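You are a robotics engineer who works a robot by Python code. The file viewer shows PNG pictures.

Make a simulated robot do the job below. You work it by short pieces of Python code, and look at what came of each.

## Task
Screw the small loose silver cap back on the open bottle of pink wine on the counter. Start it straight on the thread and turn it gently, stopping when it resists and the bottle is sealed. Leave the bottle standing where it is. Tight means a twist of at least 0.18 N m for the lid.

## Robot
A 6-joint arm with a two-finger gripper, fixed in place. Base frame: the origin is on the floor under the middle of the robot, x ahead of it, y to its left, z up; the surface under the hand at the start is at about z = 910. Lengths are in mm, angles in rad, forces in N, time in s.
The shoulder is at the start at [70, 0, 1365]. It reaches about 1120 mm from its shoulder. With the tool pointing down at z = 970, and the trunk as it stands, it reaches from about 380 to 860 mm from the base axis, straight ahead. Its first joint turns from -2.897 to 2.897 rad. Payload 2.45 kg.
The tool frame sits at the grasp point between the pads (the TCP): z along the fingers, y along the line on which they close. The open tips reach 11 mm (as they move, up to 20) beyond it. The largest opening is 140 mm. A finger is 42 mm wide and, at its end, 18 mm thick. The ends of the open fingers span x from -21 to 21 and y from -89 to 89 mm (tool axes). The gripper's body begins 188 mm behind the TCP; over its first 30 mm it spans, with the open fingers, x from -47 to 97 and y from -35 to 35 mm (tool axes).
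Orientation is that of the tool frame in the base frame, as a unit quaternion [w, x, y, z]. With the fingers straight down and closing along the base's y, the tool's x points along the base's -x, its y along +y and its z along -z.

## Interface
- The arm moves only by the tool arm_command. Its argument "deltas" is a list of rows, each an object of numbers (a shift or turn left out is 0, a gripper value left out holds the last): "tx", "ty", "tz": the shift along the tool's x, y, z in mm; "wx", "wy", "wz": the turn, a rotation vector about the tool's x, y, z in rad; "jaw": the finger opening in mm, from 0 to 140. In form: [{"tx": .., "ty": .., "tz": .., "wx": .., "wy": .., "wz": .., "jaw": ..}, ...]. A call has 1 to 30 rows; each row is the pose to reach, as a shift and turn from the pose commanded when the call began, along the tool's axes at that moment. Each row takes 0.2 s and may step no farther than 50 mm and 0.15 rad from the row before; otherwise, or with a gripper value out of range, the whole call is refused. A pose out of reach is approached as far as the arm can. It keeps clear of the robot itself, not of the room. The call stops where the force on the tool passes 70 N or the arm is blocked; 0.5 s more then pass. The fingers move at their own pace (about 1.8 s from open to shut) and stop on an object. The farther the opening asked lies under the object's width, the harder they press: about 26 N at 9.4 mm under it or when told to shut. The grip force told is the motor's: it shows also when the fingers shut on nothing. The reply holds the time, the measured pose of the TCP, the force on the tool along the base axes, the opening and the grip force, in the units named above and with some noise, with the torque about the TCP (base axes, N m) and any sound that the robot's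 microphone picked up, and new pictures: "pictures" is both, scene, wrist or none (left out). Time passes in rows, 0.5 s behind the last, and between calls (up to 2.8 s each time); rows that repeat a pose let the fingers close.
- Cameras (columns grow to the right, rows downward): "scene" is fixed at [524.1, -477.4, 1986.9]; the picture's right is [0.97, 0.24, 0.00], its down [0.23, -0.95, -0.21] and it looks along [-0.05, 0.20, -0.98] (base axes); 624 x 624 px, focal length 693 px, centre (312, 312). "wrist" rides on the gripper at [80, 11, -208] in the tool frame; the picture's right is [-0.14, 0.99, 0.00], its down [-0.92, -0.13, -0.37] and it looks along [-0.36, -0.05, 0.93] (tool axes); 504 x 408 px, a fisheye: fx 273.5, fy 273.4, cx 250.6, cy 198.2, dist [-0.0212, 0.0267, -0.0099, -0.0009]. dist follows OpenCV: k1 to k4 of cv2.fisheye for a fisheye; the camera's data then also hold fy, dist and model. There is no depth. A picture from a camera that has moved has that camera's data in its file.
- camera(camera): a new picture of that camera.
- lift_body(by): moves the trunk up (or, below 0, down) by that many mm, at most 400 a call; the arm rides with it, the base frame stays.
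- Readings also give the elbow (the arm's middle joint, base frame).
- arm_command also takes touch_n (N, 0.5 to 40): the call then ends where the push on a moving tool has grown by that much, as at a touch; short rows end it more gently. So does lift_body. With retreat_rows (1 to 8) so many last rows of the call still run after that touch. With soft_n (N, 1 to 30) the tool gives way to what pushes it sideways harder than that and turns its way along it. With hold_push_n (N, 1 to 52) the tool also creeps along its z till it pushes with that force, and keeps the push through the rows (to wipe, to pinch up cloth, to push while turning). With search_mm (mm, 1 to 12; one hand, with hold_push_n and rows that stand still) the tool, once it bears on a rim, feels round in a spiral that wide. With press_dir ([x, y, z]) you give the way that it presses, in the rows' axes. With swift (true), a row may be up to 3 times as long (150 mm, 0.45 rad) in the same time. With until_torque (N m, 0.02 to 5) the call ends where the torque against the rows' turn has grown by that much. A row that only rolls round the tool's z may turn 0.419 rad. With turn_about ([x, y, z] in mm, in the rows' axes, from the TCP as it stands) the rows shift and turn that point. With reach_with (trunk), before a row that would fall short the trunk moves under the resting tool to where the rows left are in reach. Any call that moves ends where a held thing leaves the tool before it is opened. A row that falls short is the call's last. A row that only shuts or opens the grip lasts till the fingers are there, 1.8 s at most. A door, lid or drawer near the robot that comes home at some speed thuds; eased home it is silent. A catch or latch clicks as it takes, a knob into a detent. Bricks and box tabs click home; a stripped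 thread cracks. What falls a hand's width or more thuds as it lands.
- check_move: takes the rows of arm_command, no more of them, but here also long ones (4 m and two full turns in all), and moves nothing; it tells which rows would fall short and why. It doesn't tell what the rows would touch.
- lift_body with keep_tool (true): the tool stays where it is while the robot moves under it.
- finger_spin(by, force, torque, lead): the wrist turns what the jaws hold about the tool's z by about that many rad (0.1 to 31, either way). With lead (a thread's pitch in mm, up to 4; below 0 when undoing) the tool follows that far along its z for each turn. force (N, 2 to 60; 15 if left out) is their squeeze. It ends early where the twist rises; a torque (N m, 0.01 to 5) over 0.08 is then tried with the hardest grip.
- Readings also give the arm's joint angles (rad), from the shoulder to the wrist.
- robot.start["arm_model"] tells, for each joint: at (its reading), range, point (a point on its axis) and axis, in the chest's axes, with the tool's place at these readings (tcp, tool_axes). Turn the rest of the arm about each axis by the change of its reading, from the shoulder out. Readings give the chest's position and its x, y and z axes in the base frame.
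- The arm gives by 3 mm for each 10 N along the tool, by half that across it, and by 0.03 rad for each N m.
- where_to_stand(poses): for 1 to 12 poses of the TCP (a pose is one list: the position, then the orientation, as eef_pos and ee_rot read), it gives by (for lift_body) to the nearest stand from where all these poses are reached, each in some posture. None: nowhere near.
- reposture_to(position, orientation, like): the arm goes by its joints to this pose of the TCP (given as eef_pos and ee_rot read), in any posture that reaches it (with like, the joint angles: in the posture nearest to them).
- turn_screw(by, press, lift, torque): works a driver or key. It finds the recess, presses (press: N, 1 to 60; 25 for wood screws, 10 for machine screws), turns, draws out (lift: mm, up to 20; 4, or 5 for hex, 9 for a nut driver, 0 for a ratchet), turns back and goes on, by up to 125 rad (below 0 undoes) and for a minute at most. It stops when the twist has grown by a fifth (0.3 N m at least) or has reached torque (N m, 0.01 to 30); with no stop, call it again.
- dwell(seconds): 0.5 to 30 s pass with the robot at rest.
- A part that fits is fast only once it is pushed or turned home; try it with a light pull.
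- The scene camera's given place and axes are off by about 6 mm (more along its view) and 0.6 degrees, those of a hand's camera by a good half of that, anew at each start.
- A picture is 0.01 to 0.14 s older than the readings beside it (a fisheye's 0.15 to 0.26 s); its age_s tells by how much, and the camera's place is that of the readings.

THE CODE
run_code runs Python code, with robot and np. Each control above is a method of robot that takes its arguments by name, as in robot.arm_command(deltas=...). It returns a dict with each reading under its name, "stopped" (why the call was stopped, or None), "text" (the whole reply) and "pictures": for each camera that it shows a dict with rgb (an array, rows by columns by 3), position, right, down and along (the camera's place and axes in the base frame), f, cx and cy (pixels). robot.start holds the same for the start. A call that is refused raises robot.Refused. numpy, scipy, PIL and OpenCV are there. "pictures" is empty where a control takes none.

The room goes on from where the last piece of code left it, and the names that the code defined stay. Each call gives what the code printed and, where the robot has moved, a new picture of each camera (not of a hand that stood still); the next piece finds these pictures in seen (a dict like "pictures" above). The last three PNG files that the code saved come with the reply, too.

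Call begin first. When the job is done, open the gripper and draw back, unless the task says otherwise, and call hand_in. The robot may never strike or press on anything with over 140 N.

Request:
begin()

```text
The code runs in /workdir/runs/start0.
clock: 0.0
eef_pos: [485.6, -288.6, 1440.8]
ee_rot: [0.0, 0.001, 1.0, 0.0]
contact_force: [-0.4, 0.1, -0.1]
ft_torque: [-0.02, -0.01, -0.03]
finger_gap: 139.7
finger_force: 0.1
joint angles: [0.607, 0.194, 0.0, 1.491, 0.0, 1.457, -0.607]
elbow: [169.1, -68.3, 1765.1]
trunk travel left (down, up): [-175.0, 55.0]
chest position: [39.8, 0.3, 1365.4]
chest axes: [[1.0, -0.0002, 0.0], [0.0002, 1.0, 0.0], [0.0, 0.0, 1.0]]
at 0 s; pictures: scene, wrist
```

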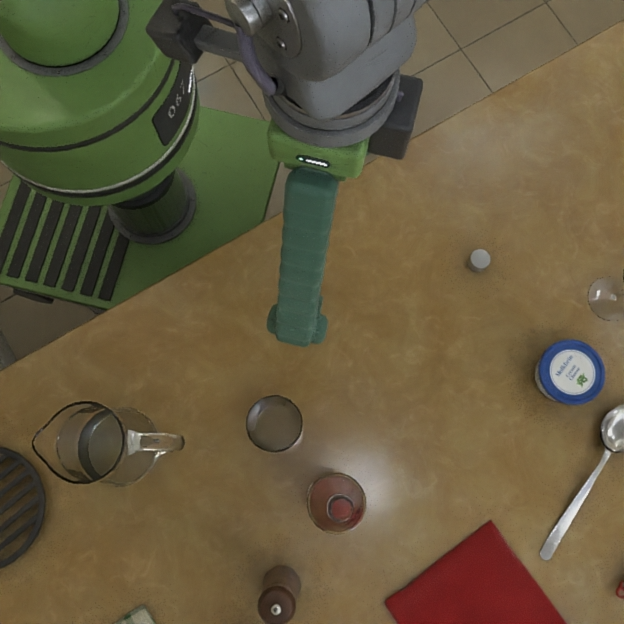

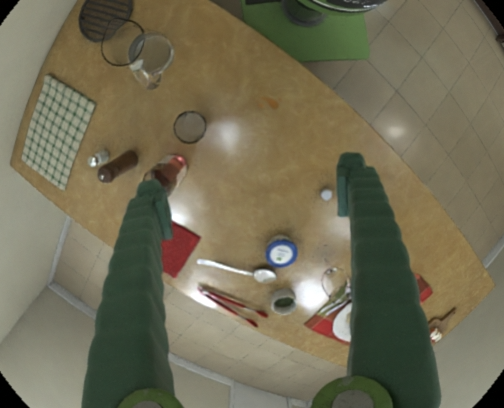

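```python
import numpy as np, cv2, json
from PIL import Image
from scipy.spatial.transform import Rotation as Rot
s=robot.start
for k,v in s.items():
    if k!='pictures': print(k, v)
for c,p in s['pictures'].items():
    print(c,{k:(v if k!='rgb' else v.shape) for k,v in p.items()})
def crop(p,x0,y0,x1,y1,sc,name):
    im=Image.fromarray(p['rgb'][y0:y1,x0:x1]).resize(((x1-x0)*sc,(y1-y0)*sc),Image.BICUBIC); im.save(name)
crop(s['pictures']['scene'],230,380,410,624,4,'a.png')
crop(s['pictures']['scene'],440,220,520,300,8,'b.png')
crop(s['pictures']['wrist'],0,0,504,408,2,'c.png')
```

```text
stopped None
text clock: 0.0
eef_pos: [485.6, -288.6, 1440.8]
ee_rot: [0.0, 0.001, 1.0, 0.0]
contact_force: [-0.4, 0.1, -0.1]
ft_torque: [-0.02, -0.01, -0.03]
finger_gap: 139.7
finger_force: 0.1
joint angles: [0.607, 0.194, 0.0, 1.491, 0.0, 1.457, -0.607]
elbow: [169.1, -68.3, 1765.1]
trunk travel left (down, up): [-175.0, 55.0]
chest position: [39.8, 0.3, 1365.4]
chest axes: [[1.0, -0.0002, 0.0], [0.0002, 1.0, 0.0], [0.0, 0.0, 1.0]]
clock 0.0
eef_pos [485.6, -288.6, 1440.8]
ee_rot [0.0, 0.001, 1.0, 0.0]
contact_force [-0.4, 0.1, -0.1]
ft_torque [-0.02, -0.01, -0.03]
finger_gap 139.7
finger_force 0.1
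joint angles [0.607, 0.194, 0.0, 1.491, 0.0, 1.457, -0.607]
elbow [169.1, -68.3, 1765.1]
trunk travel left (down, up) [-175.0, 55.0]
chest position [39.8, 0.3, 1365.4]
chest axes [[1.0, -0.0002, 0.0], [0.0002, 1.0, 0.0], [0.0, 0.0, 1.0]]
arm_model {'at': [0.60755, 0.19443, 0.0, 1.49051, 0.0, 1.45683, -0.60737], 'range': [[-2.86234, 2.86234], [-1.46608, 2.05949], [0.0, 0.0], [0.03491, 2.56563], [-2.86234, 2.86234], [-2.00713, 2.00713], [-3.00197, 3.00197]], 'point': [[30.0, 0.0, -175.0], [30.0, 0.0, 0.0], [49.8, -13.8, 122.4], [128.3, -68.3, 400.4], [232.2, -140.6, 426.2], [445.2, -288.7, 396.5], [445.2, -288.7, 326.5]], 'axis': [[0.0, 0.0, -1.0], [0.5709, 0.821, 0.0], [0.0, 0.0, 0.0], [0.5709, 0.821, 0.0], [0.8157, -0.5672, -0.1138], [0.5709, 0.821, 0.0], [-0.0001, 0.0, -1.0]], 'slides': [False, False, False, False, False, False, False], 'tcp': [445.2, -288.7, 76.5], 'tool_axes': [[-1.0, 0.0001, 0.0001], [0.0001, 1.0, 0.0], [-0.0001, 0.0, -1.0]]}
scene {'position': array([ 524.1, -477.4, 1986.9]), 'right': array([0.9714, 0.2376, 0.    ]), 'down': array([ 0.2323, -0.9497, -0.2101]), 'along': array([-0.0499,  0.2041, -0.9777]), 'f': 692.6, 'cx': 312.0, 'cy': 312.0, 'age_s': 0.107, 'rgb': (624, 624, 3)}
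wrist {'position': array([ 402.5, -279. , 1647.4]), 'right': array([ 0.139 ,  0.9903, -0.0015]), 'down': array([ 0.921 , -0.1287,  0.3676]), 'along': array([ 0.3638, -0.0525, -0.93  ]), 'f': 273.5, 'cx': 250.6, 'cy': 198.2, 'fy': 273.4, 'dist': array([-0.0212,  0.0267, -0.0099, -0.0009]), 'model': 'fisheye', 'age_s': 0.184, 'rgb': (408, 504, 3)}
at 0 s; pictures: a.png, b.png, c.png
```

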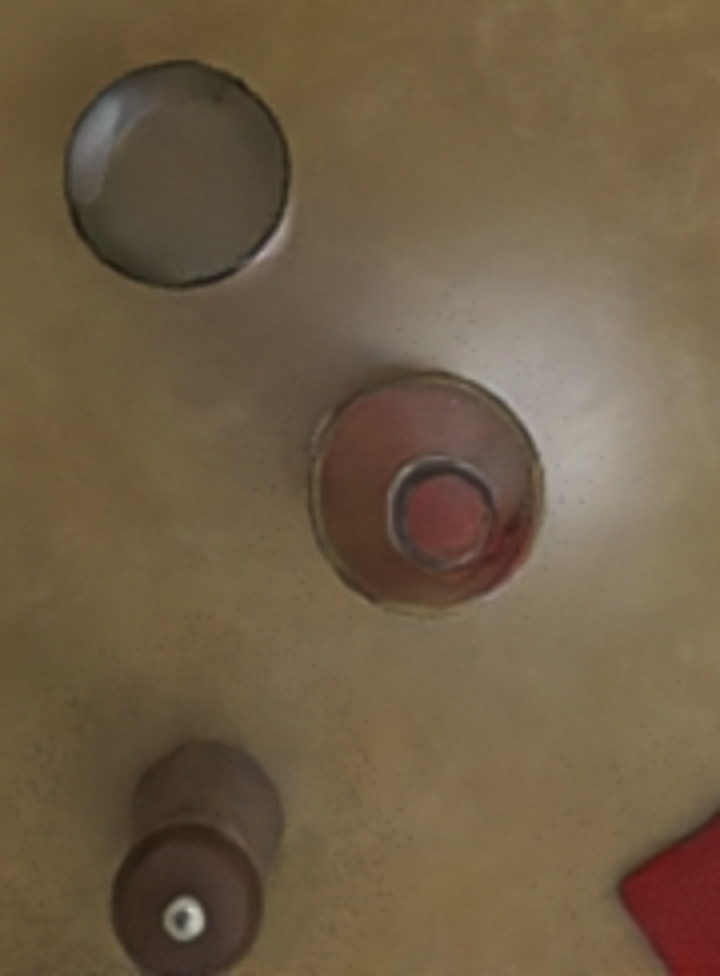

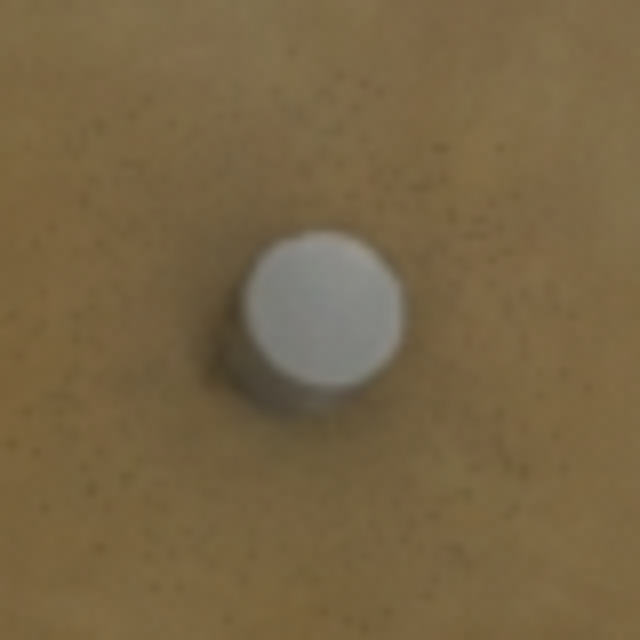

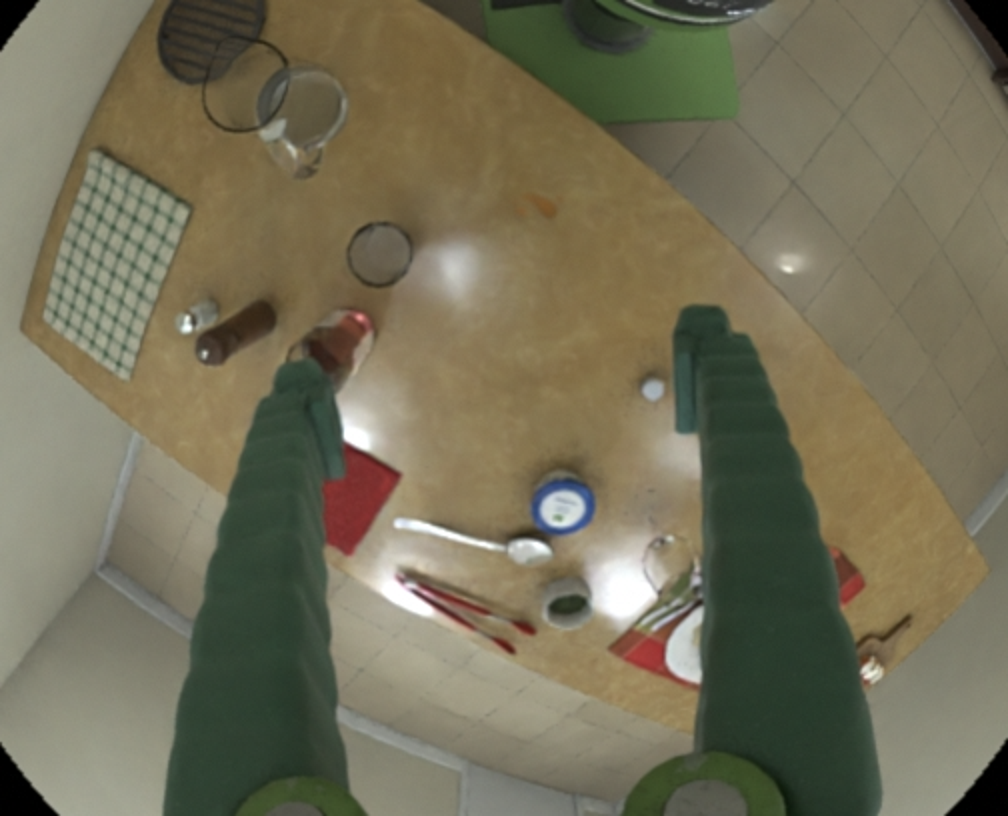

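```python
def axes(p):
    return np.array([p['right'],p['down'],p['along']],float).T
def ray(p,u,v):
    if p.get('model')=='fisheye':
        K=np.array([[p['f'],0,p['cx']],[0,p['fy'],p['cy']],[0,0,1.]])
        x=(u-p['cx'])/p['f']; y=(v-p['cy'])/p['fy']; td=np.hypot(x,y); th=td; k=p['dist']
        for i in range(30):
            th=td/(1+k[0]*th**2+k[1]*th**4+k[2]*th**6+k[3]*th**8)
        d=np.array([x/td*np.sin(th),y/td*np.sin(th),np.cos(th)])
    else:
        d=np.array([(u-p['cx'])/p['f'],(v-p['cy'])/p['f'],1])
    d=axes(p)@d
    return np.array(p['position'],float), d/np.linalg.norm(d)
def proj(p,P):
    P=np.atleast_2d(P); c=(P-np.array(p['position']))@np.linalg.inv(axes(p)).T
    if p.get('model')=='fisheye':
        r=np.hypot(c[:,0],c[:,1]); th=np.arctan2(r,c[:,2]); k=p['dist']
        td=th*(1+k[0]*th**2+k[1]*th**4+k[2]*th**6+k[3]*th**8)
        return np.c_[p['cx']+p['f']*td*c[:,0]/r, p['cy']+p['fy']*td*c[:,1]/r]
    return np.c_[p['cx']+p['f']*c[:,0]/c[:,2], p['cy']+p['f']*c[:,1]/c[:,2]]
def onz(p,u,v,z):
    o,d=ray(p,u,v); return o+d*(z-o[2])/d[2]
def tri(rs):
    A=np.zeros((3,3));b=np.zeros(3)
    for o,d in rs:
        M=np.eye(3)-np.outer(d,d);A+=M;b+=M@o
    P=np.linalg.solve(A,b)
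    return P,[np.linalg.norm(np.cross(P-o,d)) for o,d in rs]
np.set_printoptions(precision=3,suppress=True,linewidth=150)
S0=s['pictures']['scene'];W0=s['pictures']['wrist']
print(tri([ray(S0,480.1,258.1),ray(W0,326,194.5)]))
for z in (910,930,940): print(onz(S0,480.1,258.1,z),onz(W0,326,194.5,z))
for z in (910,1100,1150,1200,1230): print(z,onz(S0,340,507.8,z),onz(S0,336,503,z))
print(onz(W0,172,169,910))
print('glass',onz(S0,274,423,1000),'mill',onz(S0,281,583,910),'jug',onz(S0,120,446,910))
```

```text
(array([714.716, -95.906, 897.692]), [np.float64(1.1929545956189782), np.float64(1.1929545956190741)])
[ 712.057 -101.377  910.   ] [710.197 -97.801 910.   ]
[ 708.566 -108.361  930.   ] [ 701.851 -102.716  930.   ]
[ 706.821 -111.852  940.   ] [ 697.679 -105.173  940.   ]
910 [ 581.256 -534.28   910.   ] [ 573.828 -528.943  910.   ]
1100 [ 571.172 -524.244 1100.   ] [ 565.055 -519.849 1100.   ]
1150 [ 568.518 -521.603 1150.   ] [ 562.746 -517.456 1150.   ]
1200 [ 565.864 -518.963 1200.   ] [ 560.437 -515.063 1200.   ]
1230 [ 564.272 -517.378 1230.   ] [ 559.052 -513.627 1230.   ]
[ 570.259 -531.876  910.   ]
glass [ 459.729 -439.481 1000.   ] mill [ 521.576 -658.388  910.   ] jug [ 234.088 -525.525  910.   ]
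at 0 s; pictures: none, as the robot has not moved
```

```python
last=s
def Rq(q): return Rot.from_quat([q[1],q[2],q[3],q[0]])
def qR(R):
    q=R.as_quat(); return [float(q[3]),float(q[0]),float(q[1]),float(q[2])]
RD=Rq([0,0,1,0])
def Rdown(yaw): return Rot.from_rotvec([0,0,yaw])*RD
def show(r):
    print('t',r['clock'],'pos',r['eef_pos'],'rot',r['ee_rot'],'F',r['contact_force'],'T',r['ft_torque'],'gap',r['finger_gap'],'gf',r['finger_force'],'stop',r['stopped'])
def mkrows(P,R,step=40,astep=0.12,jaw=None,hold=0):
    p0=np.array(last['eef_pos']);R0=Rq(last['ee_rot'])
    if R is None: R=R0
    t=R0.inv().apply(np.array(P,float)-p0); w=(R0.inv()*R).as_rotvec()
    n=int(max(1,np.ceil(np.linalg.norm(t)/step),np.ceil(np.linalg.norm(w)/astep)))
    rows=[]
    for i in list(range(1,n+1))+[n]*hold:
        a=i/n; d=dict(zip(['tx','ty','tz','wx','wy','wz'],map(float,np.r_[t*a,w*a])))
        if jaw is not None: d['jaw']=jaw
        rows.append(d)
    return rows
def cmd(rows,**k):
    global last
    last=robot.arm_command(deltas=rows,**k); show(last); return last
def goto(P,R=None,step=40,astep=0.12,jaw=None,hold=1,**k):
    rows=mkrows(P,R,step,astep,jaw,hold)
    assert len(rows)<=30,len(rows)
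    return cmd(rows,**k)
views=[]
def snap(cam='wrist'):
    r=robot.camera(camera=cam); p=r['pictures'][cam]; p=dict(p); p['eef']=(last['eef_pos'],last['ee_rot']); 
    if cam=='wrist': views.append(p)
    return p
print(robot.check_move(deltas=mkrows([570,-522,1350],Rdown(0)))['text'])
goto([570,-440,1380],Rdown(0)); v=snap(); Image.fromarray(v['rgb']).resize((1008,816),Image.BICUBIC).save('a.png')
goto([570,-530,1330],Rdown(0)); v=snap(); Image.fromarray(v['rgb']).resize((1008,816),Image.BICUBIC).save('b.png')
print(last['text'])
```

```text
every row is in reach
t 2.4 pos [571.3, -438.5, 1382.2] rot [0.0, 0.001, 1.0, 0.0] F [-1.1, 0.8, -0.7] T [-0.01, 0.0, 0.01] gap 139.7 gf 0.0 stop None
t 3.6 pos [569.6, -530.9, 1331.7] rot [0.0, 0.001, 1.0, 0.001] F [0.0, -1.1, 0.1] T [0.02, 0.01, -0.01] gap 139.7 gf 0.0 stop None
clock: 3.6
eef_pos: [569.6, -530.9, 1331.7]
ee_rot: [0.0, 0.001, 1.0, 0.001]
contact_force: [0.0, -1.1, 0.1]
ft_torque: [0.02, 0.01, -0.01]
finger_gap: 139.7
finger_force: 0.0
joint angles: [0.815, 0.878, 0.0, 0.663, 0.0, 1.6, -0.815]
elbow: [306.9, -253.1, 1601.3]
joints allow a turn about the tool's z of: [3.84, -2.094]
trunk travel left (down, up): [-175.0, 55.0]
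chest position: [40.0, -0.1, 1365.4]
chest axes: [[1.0, -0.0001, -0.0001], [0.0001, 1.0, 0.0003], [0.0001, -0.0003, 1.0]]
at 4 s; pictures: scene, wrist, a.png, b.png
```

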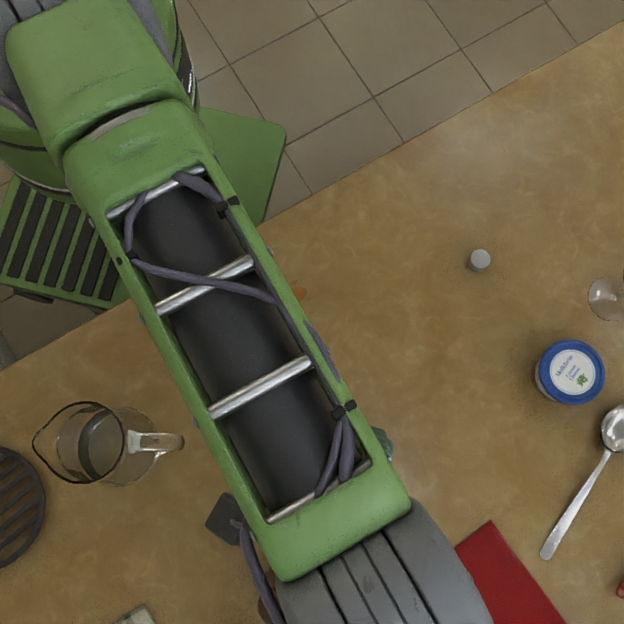

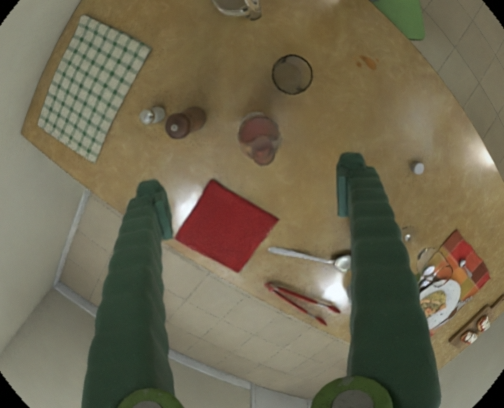

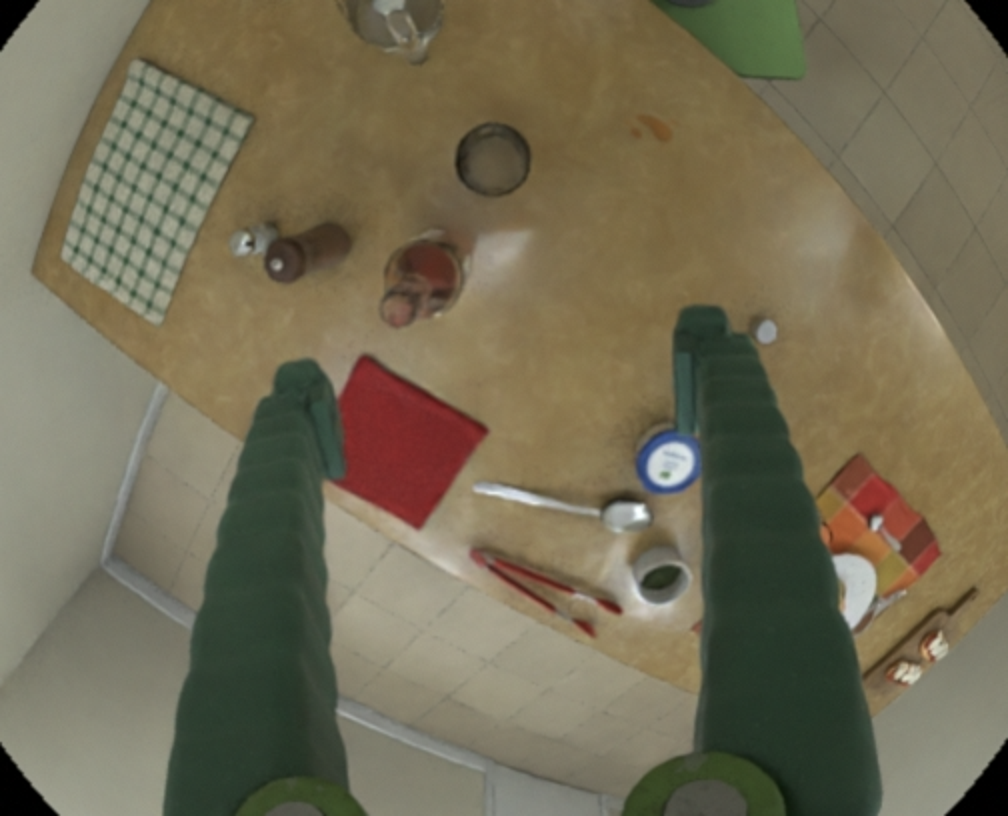

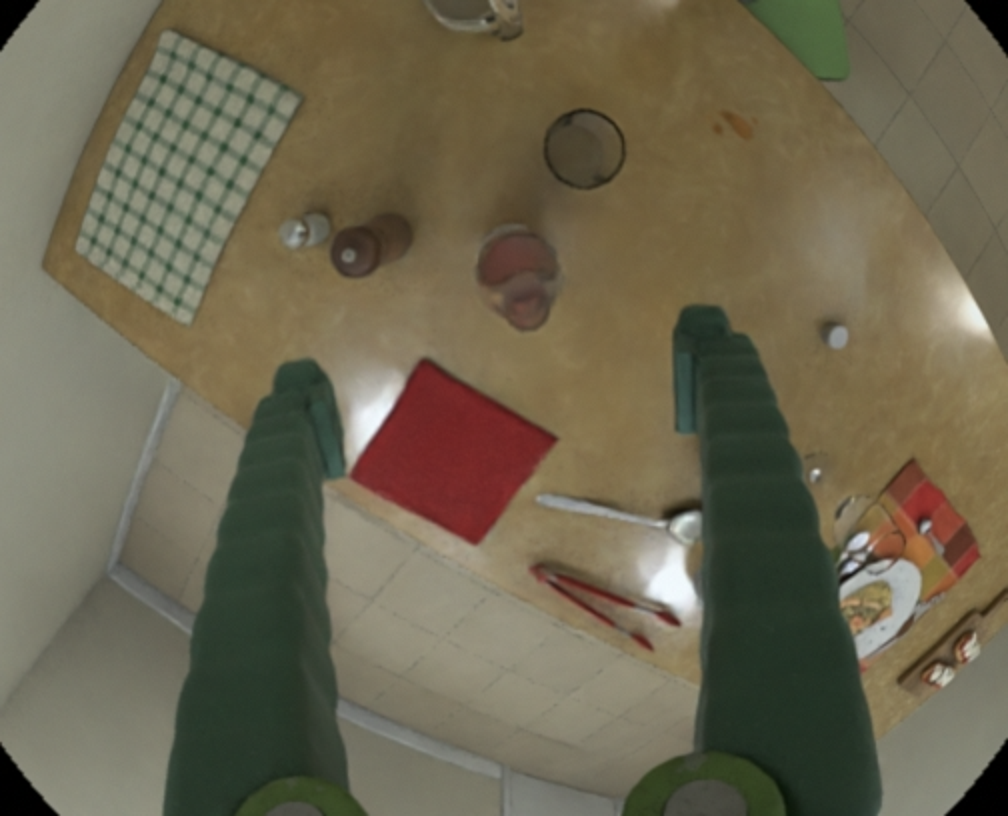

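```python
def cropc(p,u,v,h,sc):
    u=int(round(u));v=int(round(v))
    im=Image.fromarray(p['rgb']).crop((u-h,v-h,u+h,v+h)).resize((2*h*sc,2*h*sc),Image.BICUBIC)
    return im
def tile(ims,name):
    W=sum(i.width for i in ims);H=max(i.height for i in ims)
    o=Image.new('RGB',(W,H));x=0
    for i in ims:o.paste(i,(x,0));x+=i.width
    o.save(name)
tile([cropc(views[0],208,142,36,8),cropc(views[1],260,140,36,8)],'a.png')
print(tri([ray(views[0],199,154.5),ray(views[1],263,154),ray(S0,340,507.8)]))
print(tri([ray(views[0],382.5,165),ray(views[1],418,168),ray(S0,480.1,258.1),ray(W0,326,194.5)]))
```

```text
(array([ 566.122, -516.497, 1192.935]), [np.float64(0.9823455963271625), np.float64(2.3551867161848583), np.float64(2.836766073737262)])
(array([ 704.845, -102.202,  927.917]), [np.float64(4.647019817330567), np.float64(1.741848053588765), np.float64(6.70589783636289), np.float64(1.968521618421542)])
at 4 s; pictures: a.png
```

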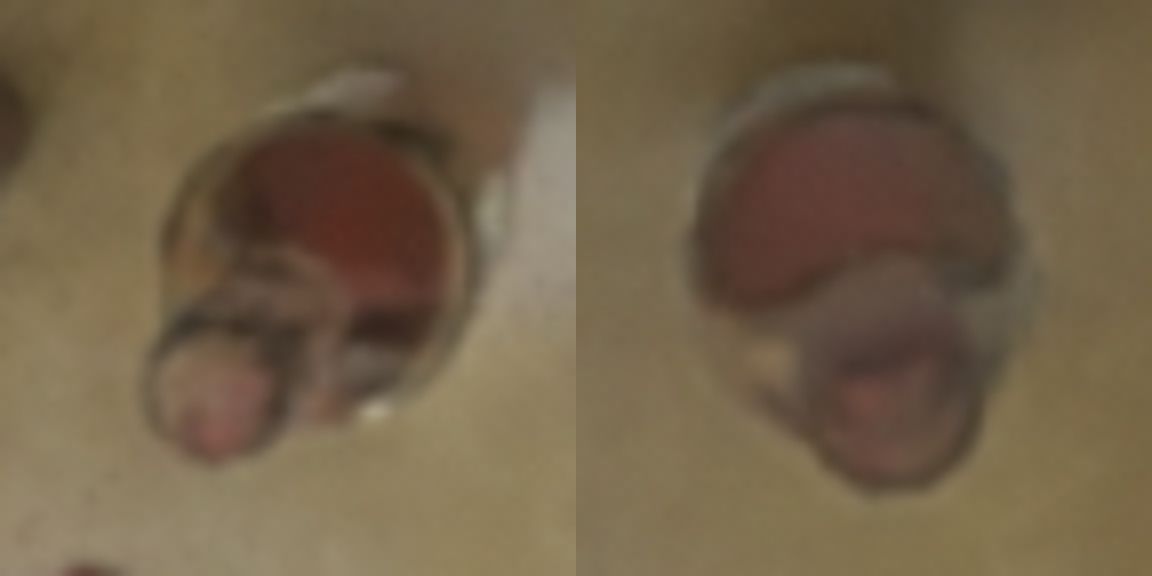

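```python
print('mill',tri([ray(views[0],138.5,132),ray(views[1],174,128),ray(S0,276,609)]))
M0=np.array([566,-517,1195.])
ims=[]
goto([566,-517,1250],Rdown(0))
for yaw in (0,1.0,2.0):
    goto([566,-517,1250],Rdown(yaw),hold=3); v=snap(); u=proj(v,M0)[0]; print(len(views)-1,u); ims.append(cropc(v,*u,36,6))
tile(ims,'a.png')
```

```text
mill (array([ 523.22 , -664.471, 1057.796]), [np.float64(0.4097284875244989), np.float64(0.8618544906149356), np.float64(0.4756016524052293)])
t 5.6 pos [567.1, -516.4, 1247.6] rot [0.0, -0.004, 1.0, 0.0] F [-0.7, -0.9, -0.9] T [0.01, -0.03, -0.03] gap 139.7 gf 0.1 stop None
t 6.4 pos [565.5, -518.6, 1249.3] rot [0.0, 0.0, 1.0, 0.0] F [-0.8, -1.1, -0.8] T [-0.03, -0.02, 0.03] gap 139.7 gf 0.0 stop None
2 [251.65  177.587]
t 8.9 pos [565.5, -516.9, 1250.0] rot [-0.001, -0.477, 0.879, 0.001] F [-0.3, -0.2, 0.0] T [0.0, -0.01, -0.02] gap 139.7 gf 0.0 stop None
3 [250.07  179.434]
t 11.4 pos [565.4, -516.5, 1250.2] rot [0.002, 0.843, -0.538, 0.001] F [-1.1, 0.4, -0.3] T [0.01, 0.03, 0.03] gap 139.7 gf 0.1 stop None
4 [248.645 178.011]
at 11 s; pictures: scene, wrist, a.png
```

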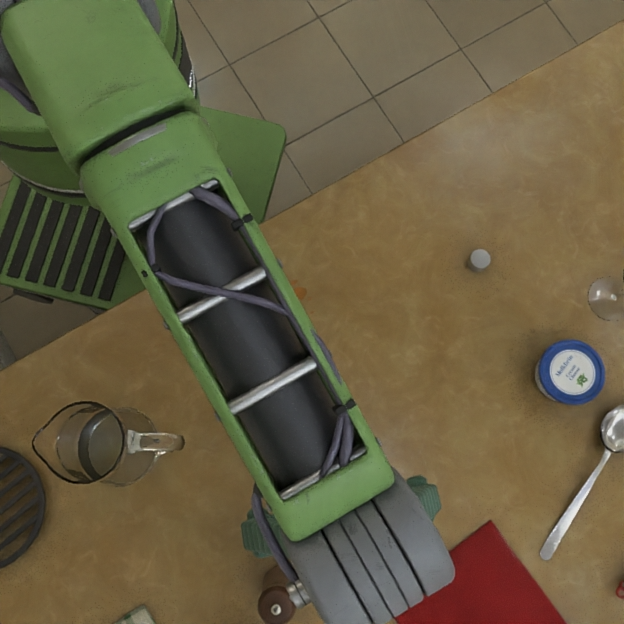

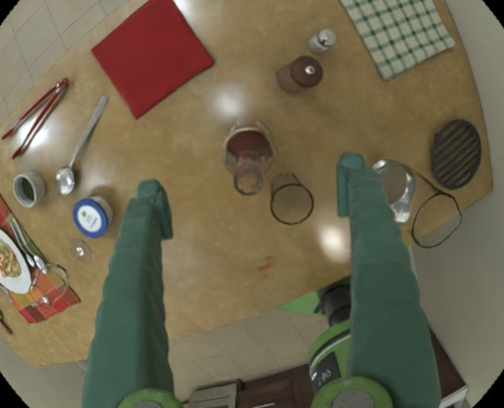

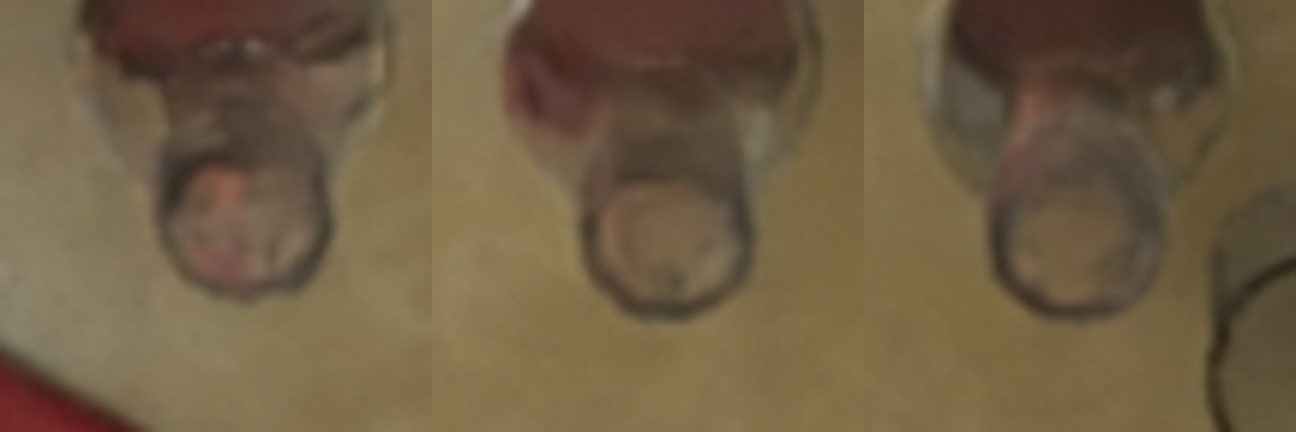

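```python
ims=[]
goto([566,-517,1165],Rdown(2.0),step=25,touch_n=4)
for yaw in (2.0,1.0,0,-1.1,-2.2,-3.2):
    goto([566,-517,1165],Rdown(yaw),hold=3); v=snap(); u=proj(v,M0)[0]; print(len(views)-1,u); ims.append(cropc(v,*u,36,6))
tile(ims[:3],'a.png');tile(ims[3:],'b.png')
```

```text
t 15.2 pos [566.7, -517.8, 1164.5] rot [-0.004, 0.841, -0.541, 0.001] F [0.1, -0.5, -1.8] T [-0.01, -0.03, -0.01] gap 139.7 gf 0.0 stop None
t 16.2 pos [566.4, -517.7, 1166.0] rot [0.004, 0.841, -0.541, 0.001] F [0.0, -0.5, 0.1] T [-0.01, -0.01, 0.03] gap 139.7 gf 0.1 stop None
5 [250.635 210.896]
t 18.6 pos [565.8, -516.6, 1164.1] rot [0.001, -0.48, 0.877, 0.001] F [-0.2, 0.2, -0.3] T [-0.01, -0.01, 0.01] gap 139.7 gf 0.1 stop None
6 [249.14  214.664]
t 21.1 pos [565.0, -515.0, 1164.6] rot [0.001, 0.001, 1.0, 0.0] F [-0.1, -0.1, 0.2] T [0.0, 0.0, 0.0] gap 139.7 gf 0.0 stop None
7 [250.799 214.687]
t 23.8 pos [566.5, -517.6, 1165.0] rot [-0.001, 0.522, 0.853, -0.002] F [0.3, -0.1, -0.2] T [0.03, 0.02, 0.04] gap 139.7 gf 0.0 stop None
8 [253.157 209.912]
t 26.5 pos [566.7, -516.9, 1165.1] rot [0.0, 0.892, 0.453, 0.0] F [-0.9, 0.7, 0.2] T [0.01, 0.0, 0.01] gap 139.7 gf 0.1 stop None
9 [250.421 211.233]
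t 29.0 pos [566.6, -516.7, 1166.2] rot [-0.002, 1.0, -0.027, 0.0] F [-0.2, 0.6, -0.5] T [0.0, 0.0, 0.0] gap 139.7 gf 0.0 stop None
10 [248.767 209.244]
at 29 s; pictures: scene, wrist, a.png, b.png
```

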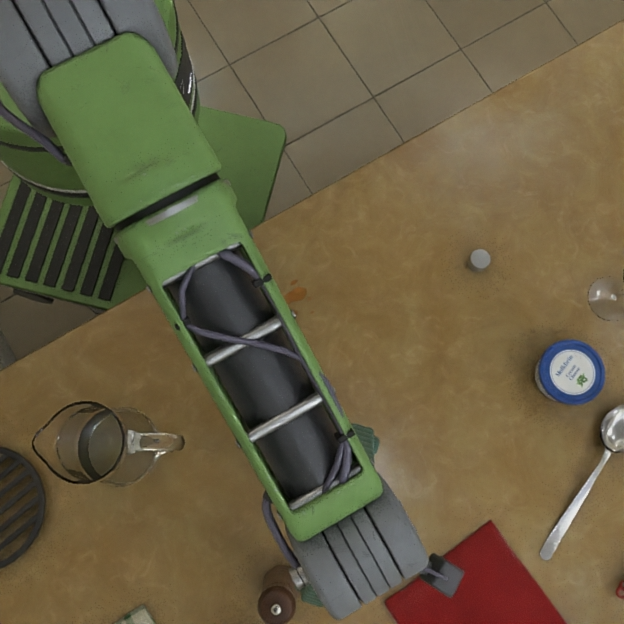

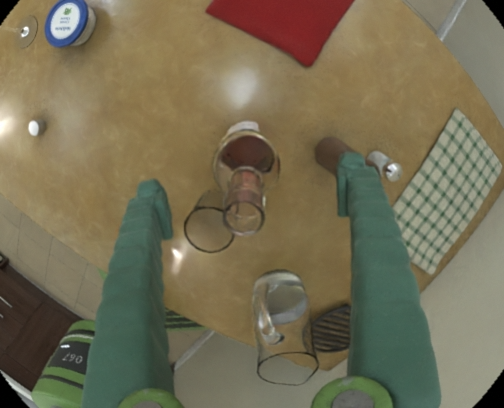

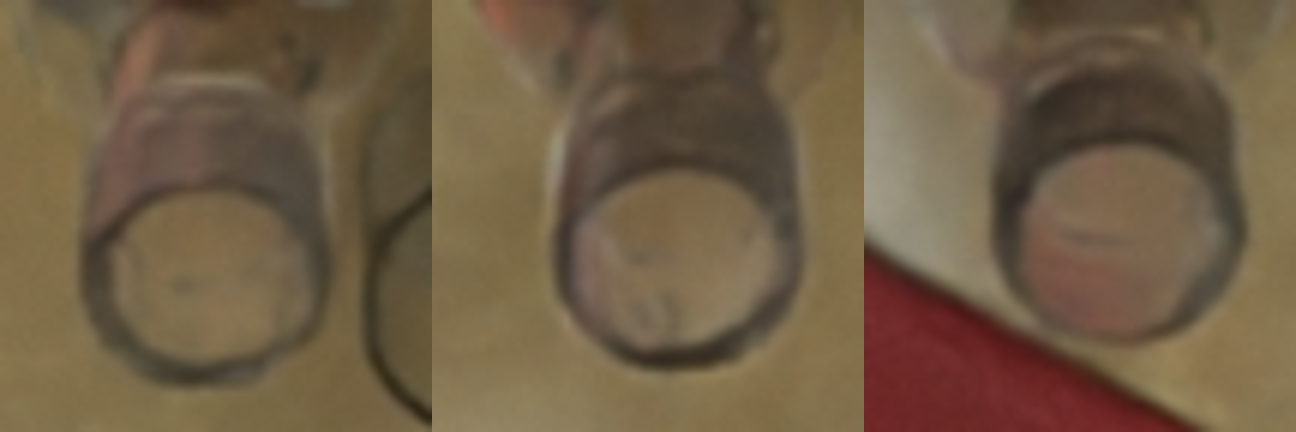

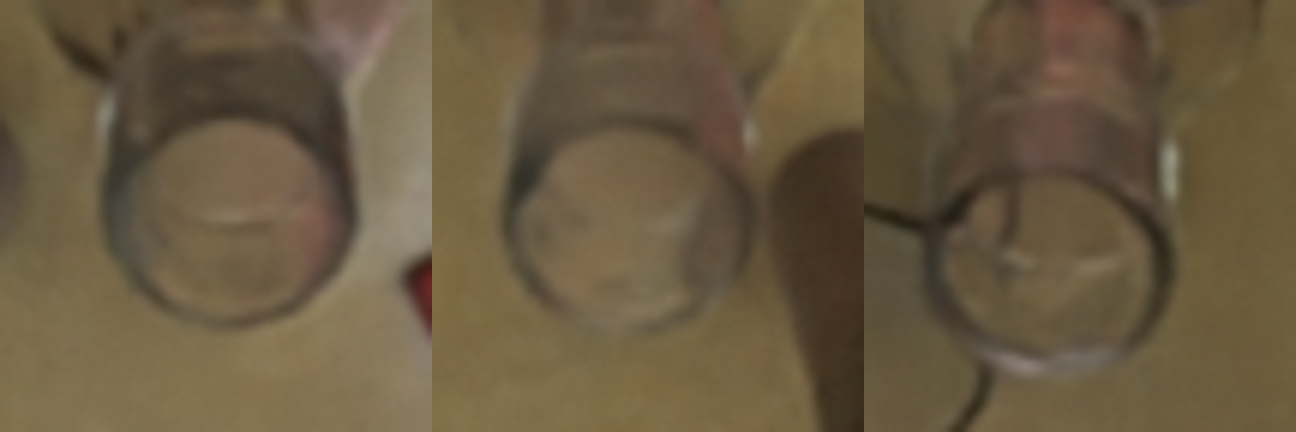

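```python
from scipy.optimize import least_squares
obs={5:((251,211),82,330,387),6:((249,215),124,371,372),7:((251,215),132,383,345),8:((253,210),104,358,330),9:((250,211),73,325,337),10:((249,209),61,311,377)}
def adj(p,c):
    q=dict(p);A=axes(p);q['position']=np.array(p['position'])+A@c[:3]
    B=A@Rot.from_rotvec(c[3:6]).as_matrix();q['right'],q['down'],q['along']=B.T
    return q
th=np.linspace(0,2*np.pi,180)
def circ(C,r): return np.c_[C[0]+r*np.cos(th),C[1]+r*np.sin(th),np.full_like(th,C[2])]
def res(x):
    o=[]
    for i,((u,v),l,r_,b) in obs.items():
        uv=proj(adj(views[i],x[4:]),circ(x[:3],x[3]))
        f=lambda a,c:c-36+a/6-0.5
        o+=[(uv[:,0].min()-f(l,u))/.4,(uv[:,0].max()-f(r_,u))/.4,(uv[:,1].max()-f(b,v))/.4]
    return np.r_[o,x[4:7]/2.5,x[7:]/0.005]
f=least_squares(res,np.r_[M0,14,np.zeros(6)]);print(f.x,f.fun); print(np.sqrt(np.diag(np.linalg.inv(f.jac.T@f.jac))))
for i in range(5,11):
    p=views[i];R=Rq(p['eef'][1]);print(R.inv().apply(p['position']-np.array(p['eef'][0])),R.inv().apply(p['along']),p['age_s'])
print(robot.check_move(deltas=mkrows([566,-517,1300],Rdown(-3.2)))['text'])
```

```text
[ 565.719 -512.596 1191.17    15.258   -0.314   -4.619   -1.295    0.003    0.       0.001] [ 1.822  2.112  0.375 -0.566  0.355  1.806 -0.825 -0.994  1.387  0.508  0.024 -0.786 -0.556 -1.171  0.511 -0.492 -0.199 -3.472 -0.126 -1.847 -0.518
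  0.617  0.07   0.208]
[0.108 0.172 5.798 0.444 0.933 2.309 2.485 0.005 0.005 0.005]
[  78.761   11.43  -206.069] [-0.366 -0.052  0.929] 0.186
[  81.495   11.886 -207.013] [-0.364 -0.05   0.93 ] 0.181
[  80.905    9.438 -206.862] [-0.366 -0.052  0.929] 0.192
[  79.755    8.769 -207.472] [-0.366 -0.051  0.929] 0.172
[  79.192   10.752 -208.4  ] [-0.364 -0.051  0.93 ] 0.184
[  76.674   11.856 -206.257] [-0.362 -0.048  0.931] 0.162
every row is in reach
at 29 s; pictures: scene, wrist
```

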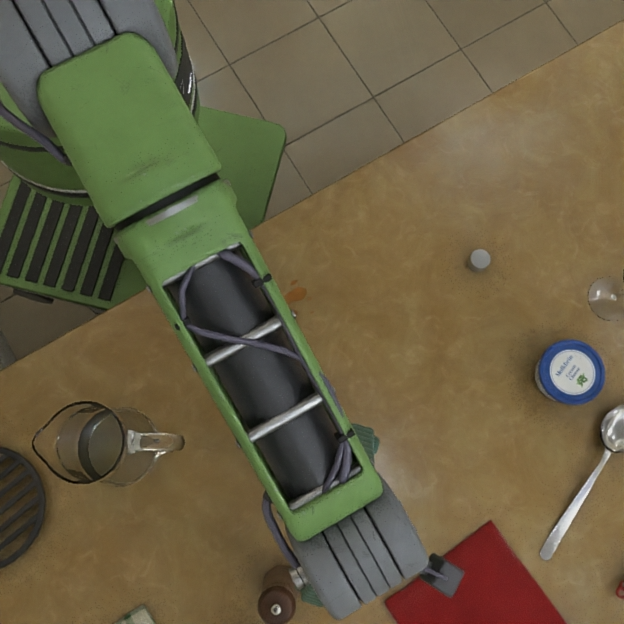

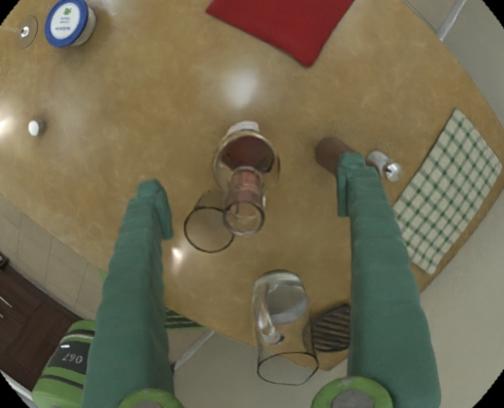

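```python
goto([566,-517,1280],Rdown(-3.2),step=30)
for i in range(4):
    r=robot.camera(camera='wrist'); p=r['pictures']['wrist']; print(r.get('eef_pos'),r.get('ee_rot'),p['position'],p['along'])
print(r['text'])
# candidate oblique views: tool leaning toward the bottle from +y side
def Rlook(yaw,tilt): return Rdown(yaw)*Rot.from_rotvec([0,-tilt,0])
for P,R in (([600,-380,1200],Rlook(-1.8,0.7)),([610,-370,1180],Rlook(-1.8,1.0))):
    print(R.as_matrix()); print(robot.check_move(deltas=mkrows(P,R))['text'])
```

```text
t 30.2 pos [564.0, -517.3, 1279.2] rot [0.0, 0.999, -0.031, 0.004] F [0.0, -0.3, -0.3] T [-0.05, -0.02, 0.0] gap 139.7 gf 0.0 stop None
None None [ 641.  -534.2 1486.8] [-0.354  0.072 -0.932]
None None [ 641.  -534.2 1486.8] [-0.354  0.072 -0.932]
None None [ 641.  -534.2 1486.8] [-0.354  0.072 -0.932]
None None [ 641.  -534.2 1486.8] [-0.354  0.072 -0.932]
taken
[[ 0.174  0.974 -0.146]
 [ 0.745 -0.227 -0.627]
 [-0.644 -0.    -0.765]]
every row is in reach
[[ 0.123  0.974 -0.191]
 [ 0.526 -0.227 -0.819]
 [-0.841  0.    -0.54 ]]
every row is in reach
at 30 s; pictures: scene, wrist
```

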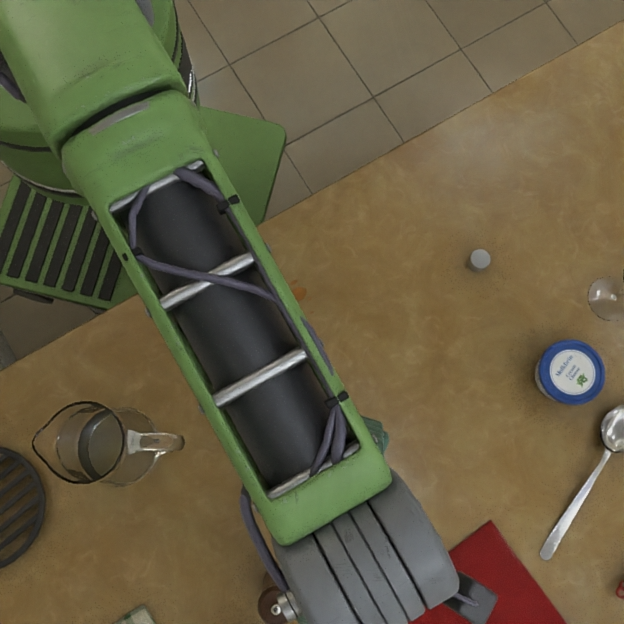

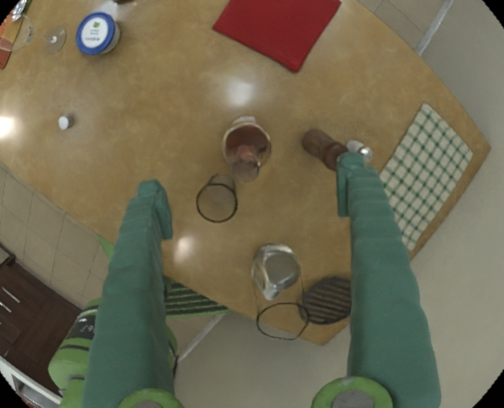

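```python
goto([600,-380,1280],Rdown(-1.8))
goto([600,-380,1200],Rlook(-1.8,1.0),hold=3); v=snap(); Image.fromarray(v['rgb']).resize((1008,816),Image.BICUBIC).save('a.png')
goto([576,-470,1175],Rlook(-1.8,1.0),step=25,hold=3); v=snap(); Image.fromarray(v['rgb']).resize((1008,816),Image.BICUBIC).save('b.png')
M0=np.array([565.7,-512.6,1191])
ims=[]
for i in (-2,-1):
    u=proj(views[i],M0)[0];print(len(views)+i,u);ims.append(cropc(views[i],*u,36,8))
tile(ims,'c.png')
```

```text
t 33.3 pos [601.5, -380.0, 1279.0] rot [-0.003, 0.783, 0.622, -0.003] F [0.4, -1.3, -0.5] T [0.06, 0.0, -0.02] gap 139.7 gf 0.1 stop None
t 36.0 pos [597.1, -380.8, 1200.5] rot [0.299, 0.689, 0.543, -0.375] F [0.3, 0.1, 0.7] T [-0.01, -0.03, -0.02] gap 139.7 gf 0.0 stop None
t 37.7 pos [579.0, -471.1, 1175.1] rot [0.297, 0.685, 0.548, -0.377] F [0.1, 0.0, 0.6] T [0.0, 0.02, 0.01] gap 139.7 gf 0.1 stop None
11 [257.643 209.213]
12 [253.261 224.303]
at 38 s; pictures: scene, wrist, a.png, b.png, c.png
```

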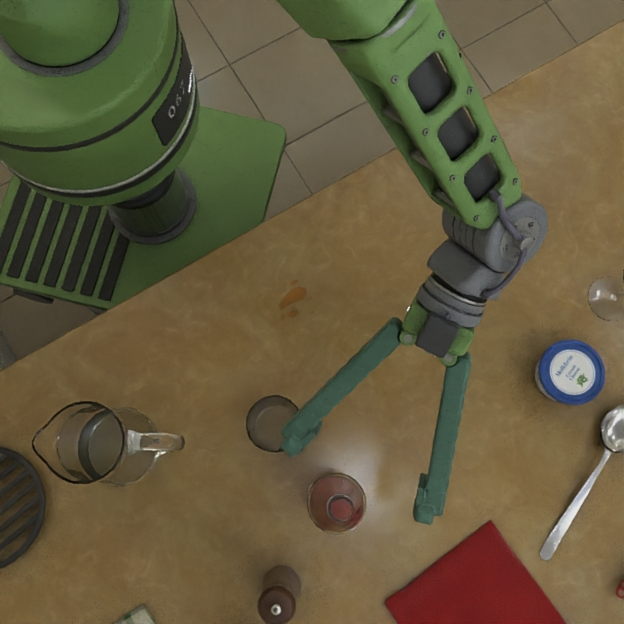

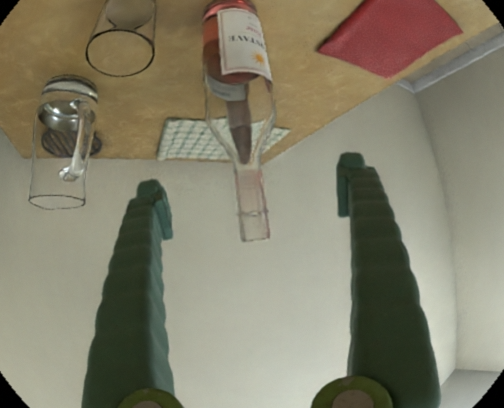

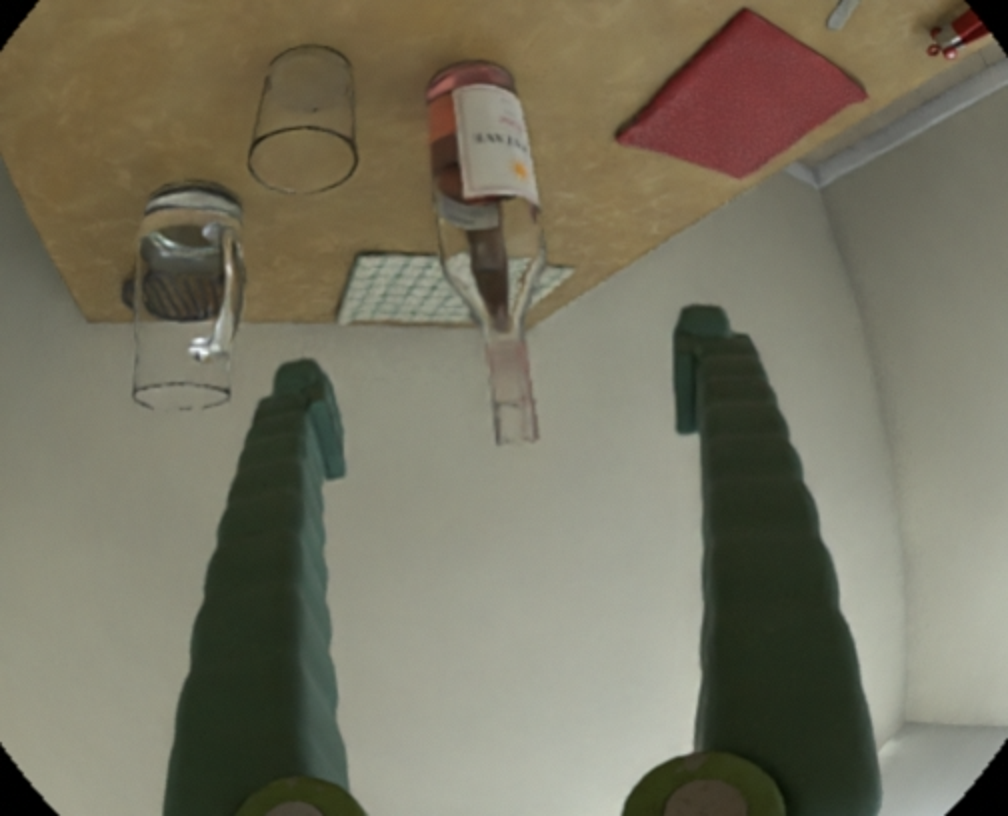

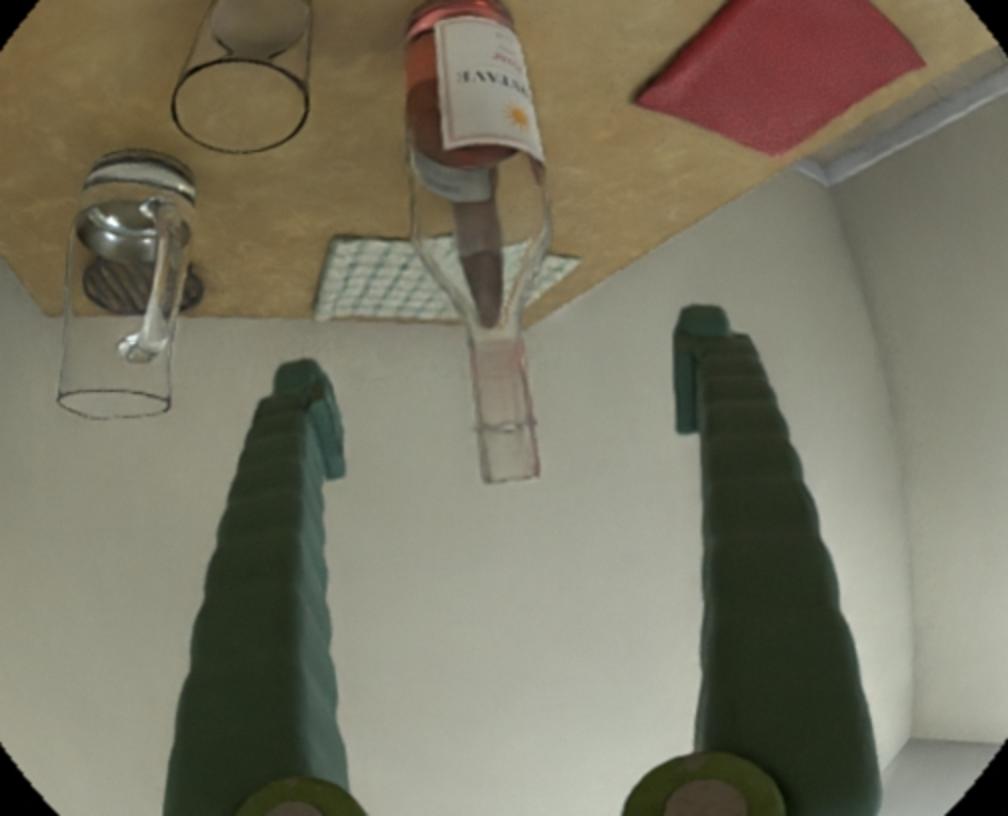

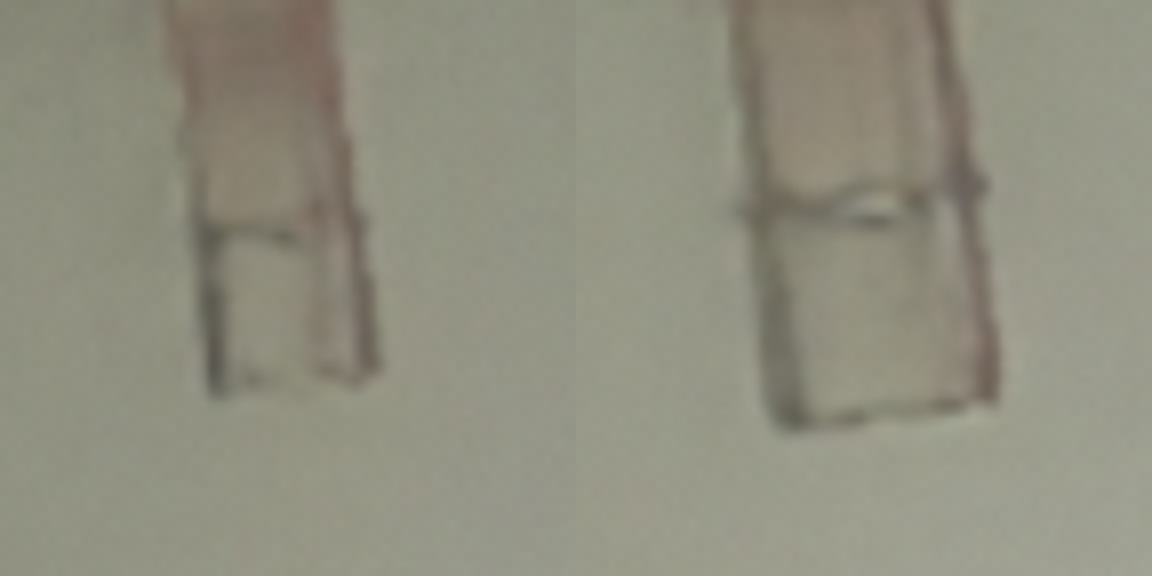

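```python
allv=[dict(W0)]+views
# plane-rectified images
X0,X1,Y0,Y1,RES=150,1100,-1000,200,1.0
gx,gy=np.meshgrid(np.arange(X0,X1,RES),np.arange(Y0,Y1,RES))
G=np.c_[gx.ravel(),gy.ravel(),np.full(gx.size,910.)]
fm=np.zeros((408,504),np.uint8)+255
cv2.fillPoly(fm,[np.array([[75,408],[95,300],[125,195],[140,172],[165,175],[180,240],[170,290],[185,408]]),np.array([[305,408],[345,360],[343,225],[330,220],[332,148],[370,148],[385,170],[425,290],[448,408]])],0)
def rect(p):
    uv=proj(p,G).astype(np.float32);mx=uv[:,0].reshape(gx.shape);my=uv[:,1].reshape(gx.shape)
    im=cv2.remap(p['rgb'],mx,my,cv2.INTER_CUBIC);m=cv2.remap(fm,mx,my,cv2.INTER_NEAREST)
    return im,cv2.erode(m,np.ones((15,15),np.uint8))
RI=[rect(p) for p in allv]
tile([Image.fromarray(RI[i][0]).resize((475,600)) for i in (2,8,11,12)],'a.png')
sift=cv2.SIFT_create(contrastThreshold=0.01)
KD=[sift.detectAndCompute(cv2.cvtColor(im,cv2.COLOR_RGB2GRAY),m) for im,m in RI]
print([len(k) for k,d in KD])
pairs=[]
for i in range(len(allv)):
    for j in range(i+1,len(allv)):
        ki,di=KD[i];kj,dj=KD[j]
        pi=np.array([k.pt for k in ki]);pj=np.array([k.pt for k in kj])
        mask=(np.linalg.norm(pi[:,None]-pj[None],axis=2)<40).astype(np.uint8)
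        ms=cv2.BFMatcher().knnMatch(di,dj,2,mask=mask)
        for m in ms:
            if len(m)>=1 and m[0].distance<190 and (len(m)==1 or m[0].distance<0.7*m[1].distance):
                a=pi[m[0].queryIdx];b=pj[m[0].trainIdx]
                if ki[m[0].queryIdx].size>25: continue
                ua=proj(allv[i],[X0+a[0],Y0+a[1],910])[0];ub=proj(allv[j],[X0+b[0],Y0+b[1],910])[0]
                pairs.append((i,j,*ua,*ub))
pairs=np.array(pairs);print(pairs.shape)
```

```text
[988, 1016, 915, 988, 806, 839, 940, 806, 1045, 753, 898, 837, 620, 746]
(2653, 6)
at 38 s; pictures: a.png
```

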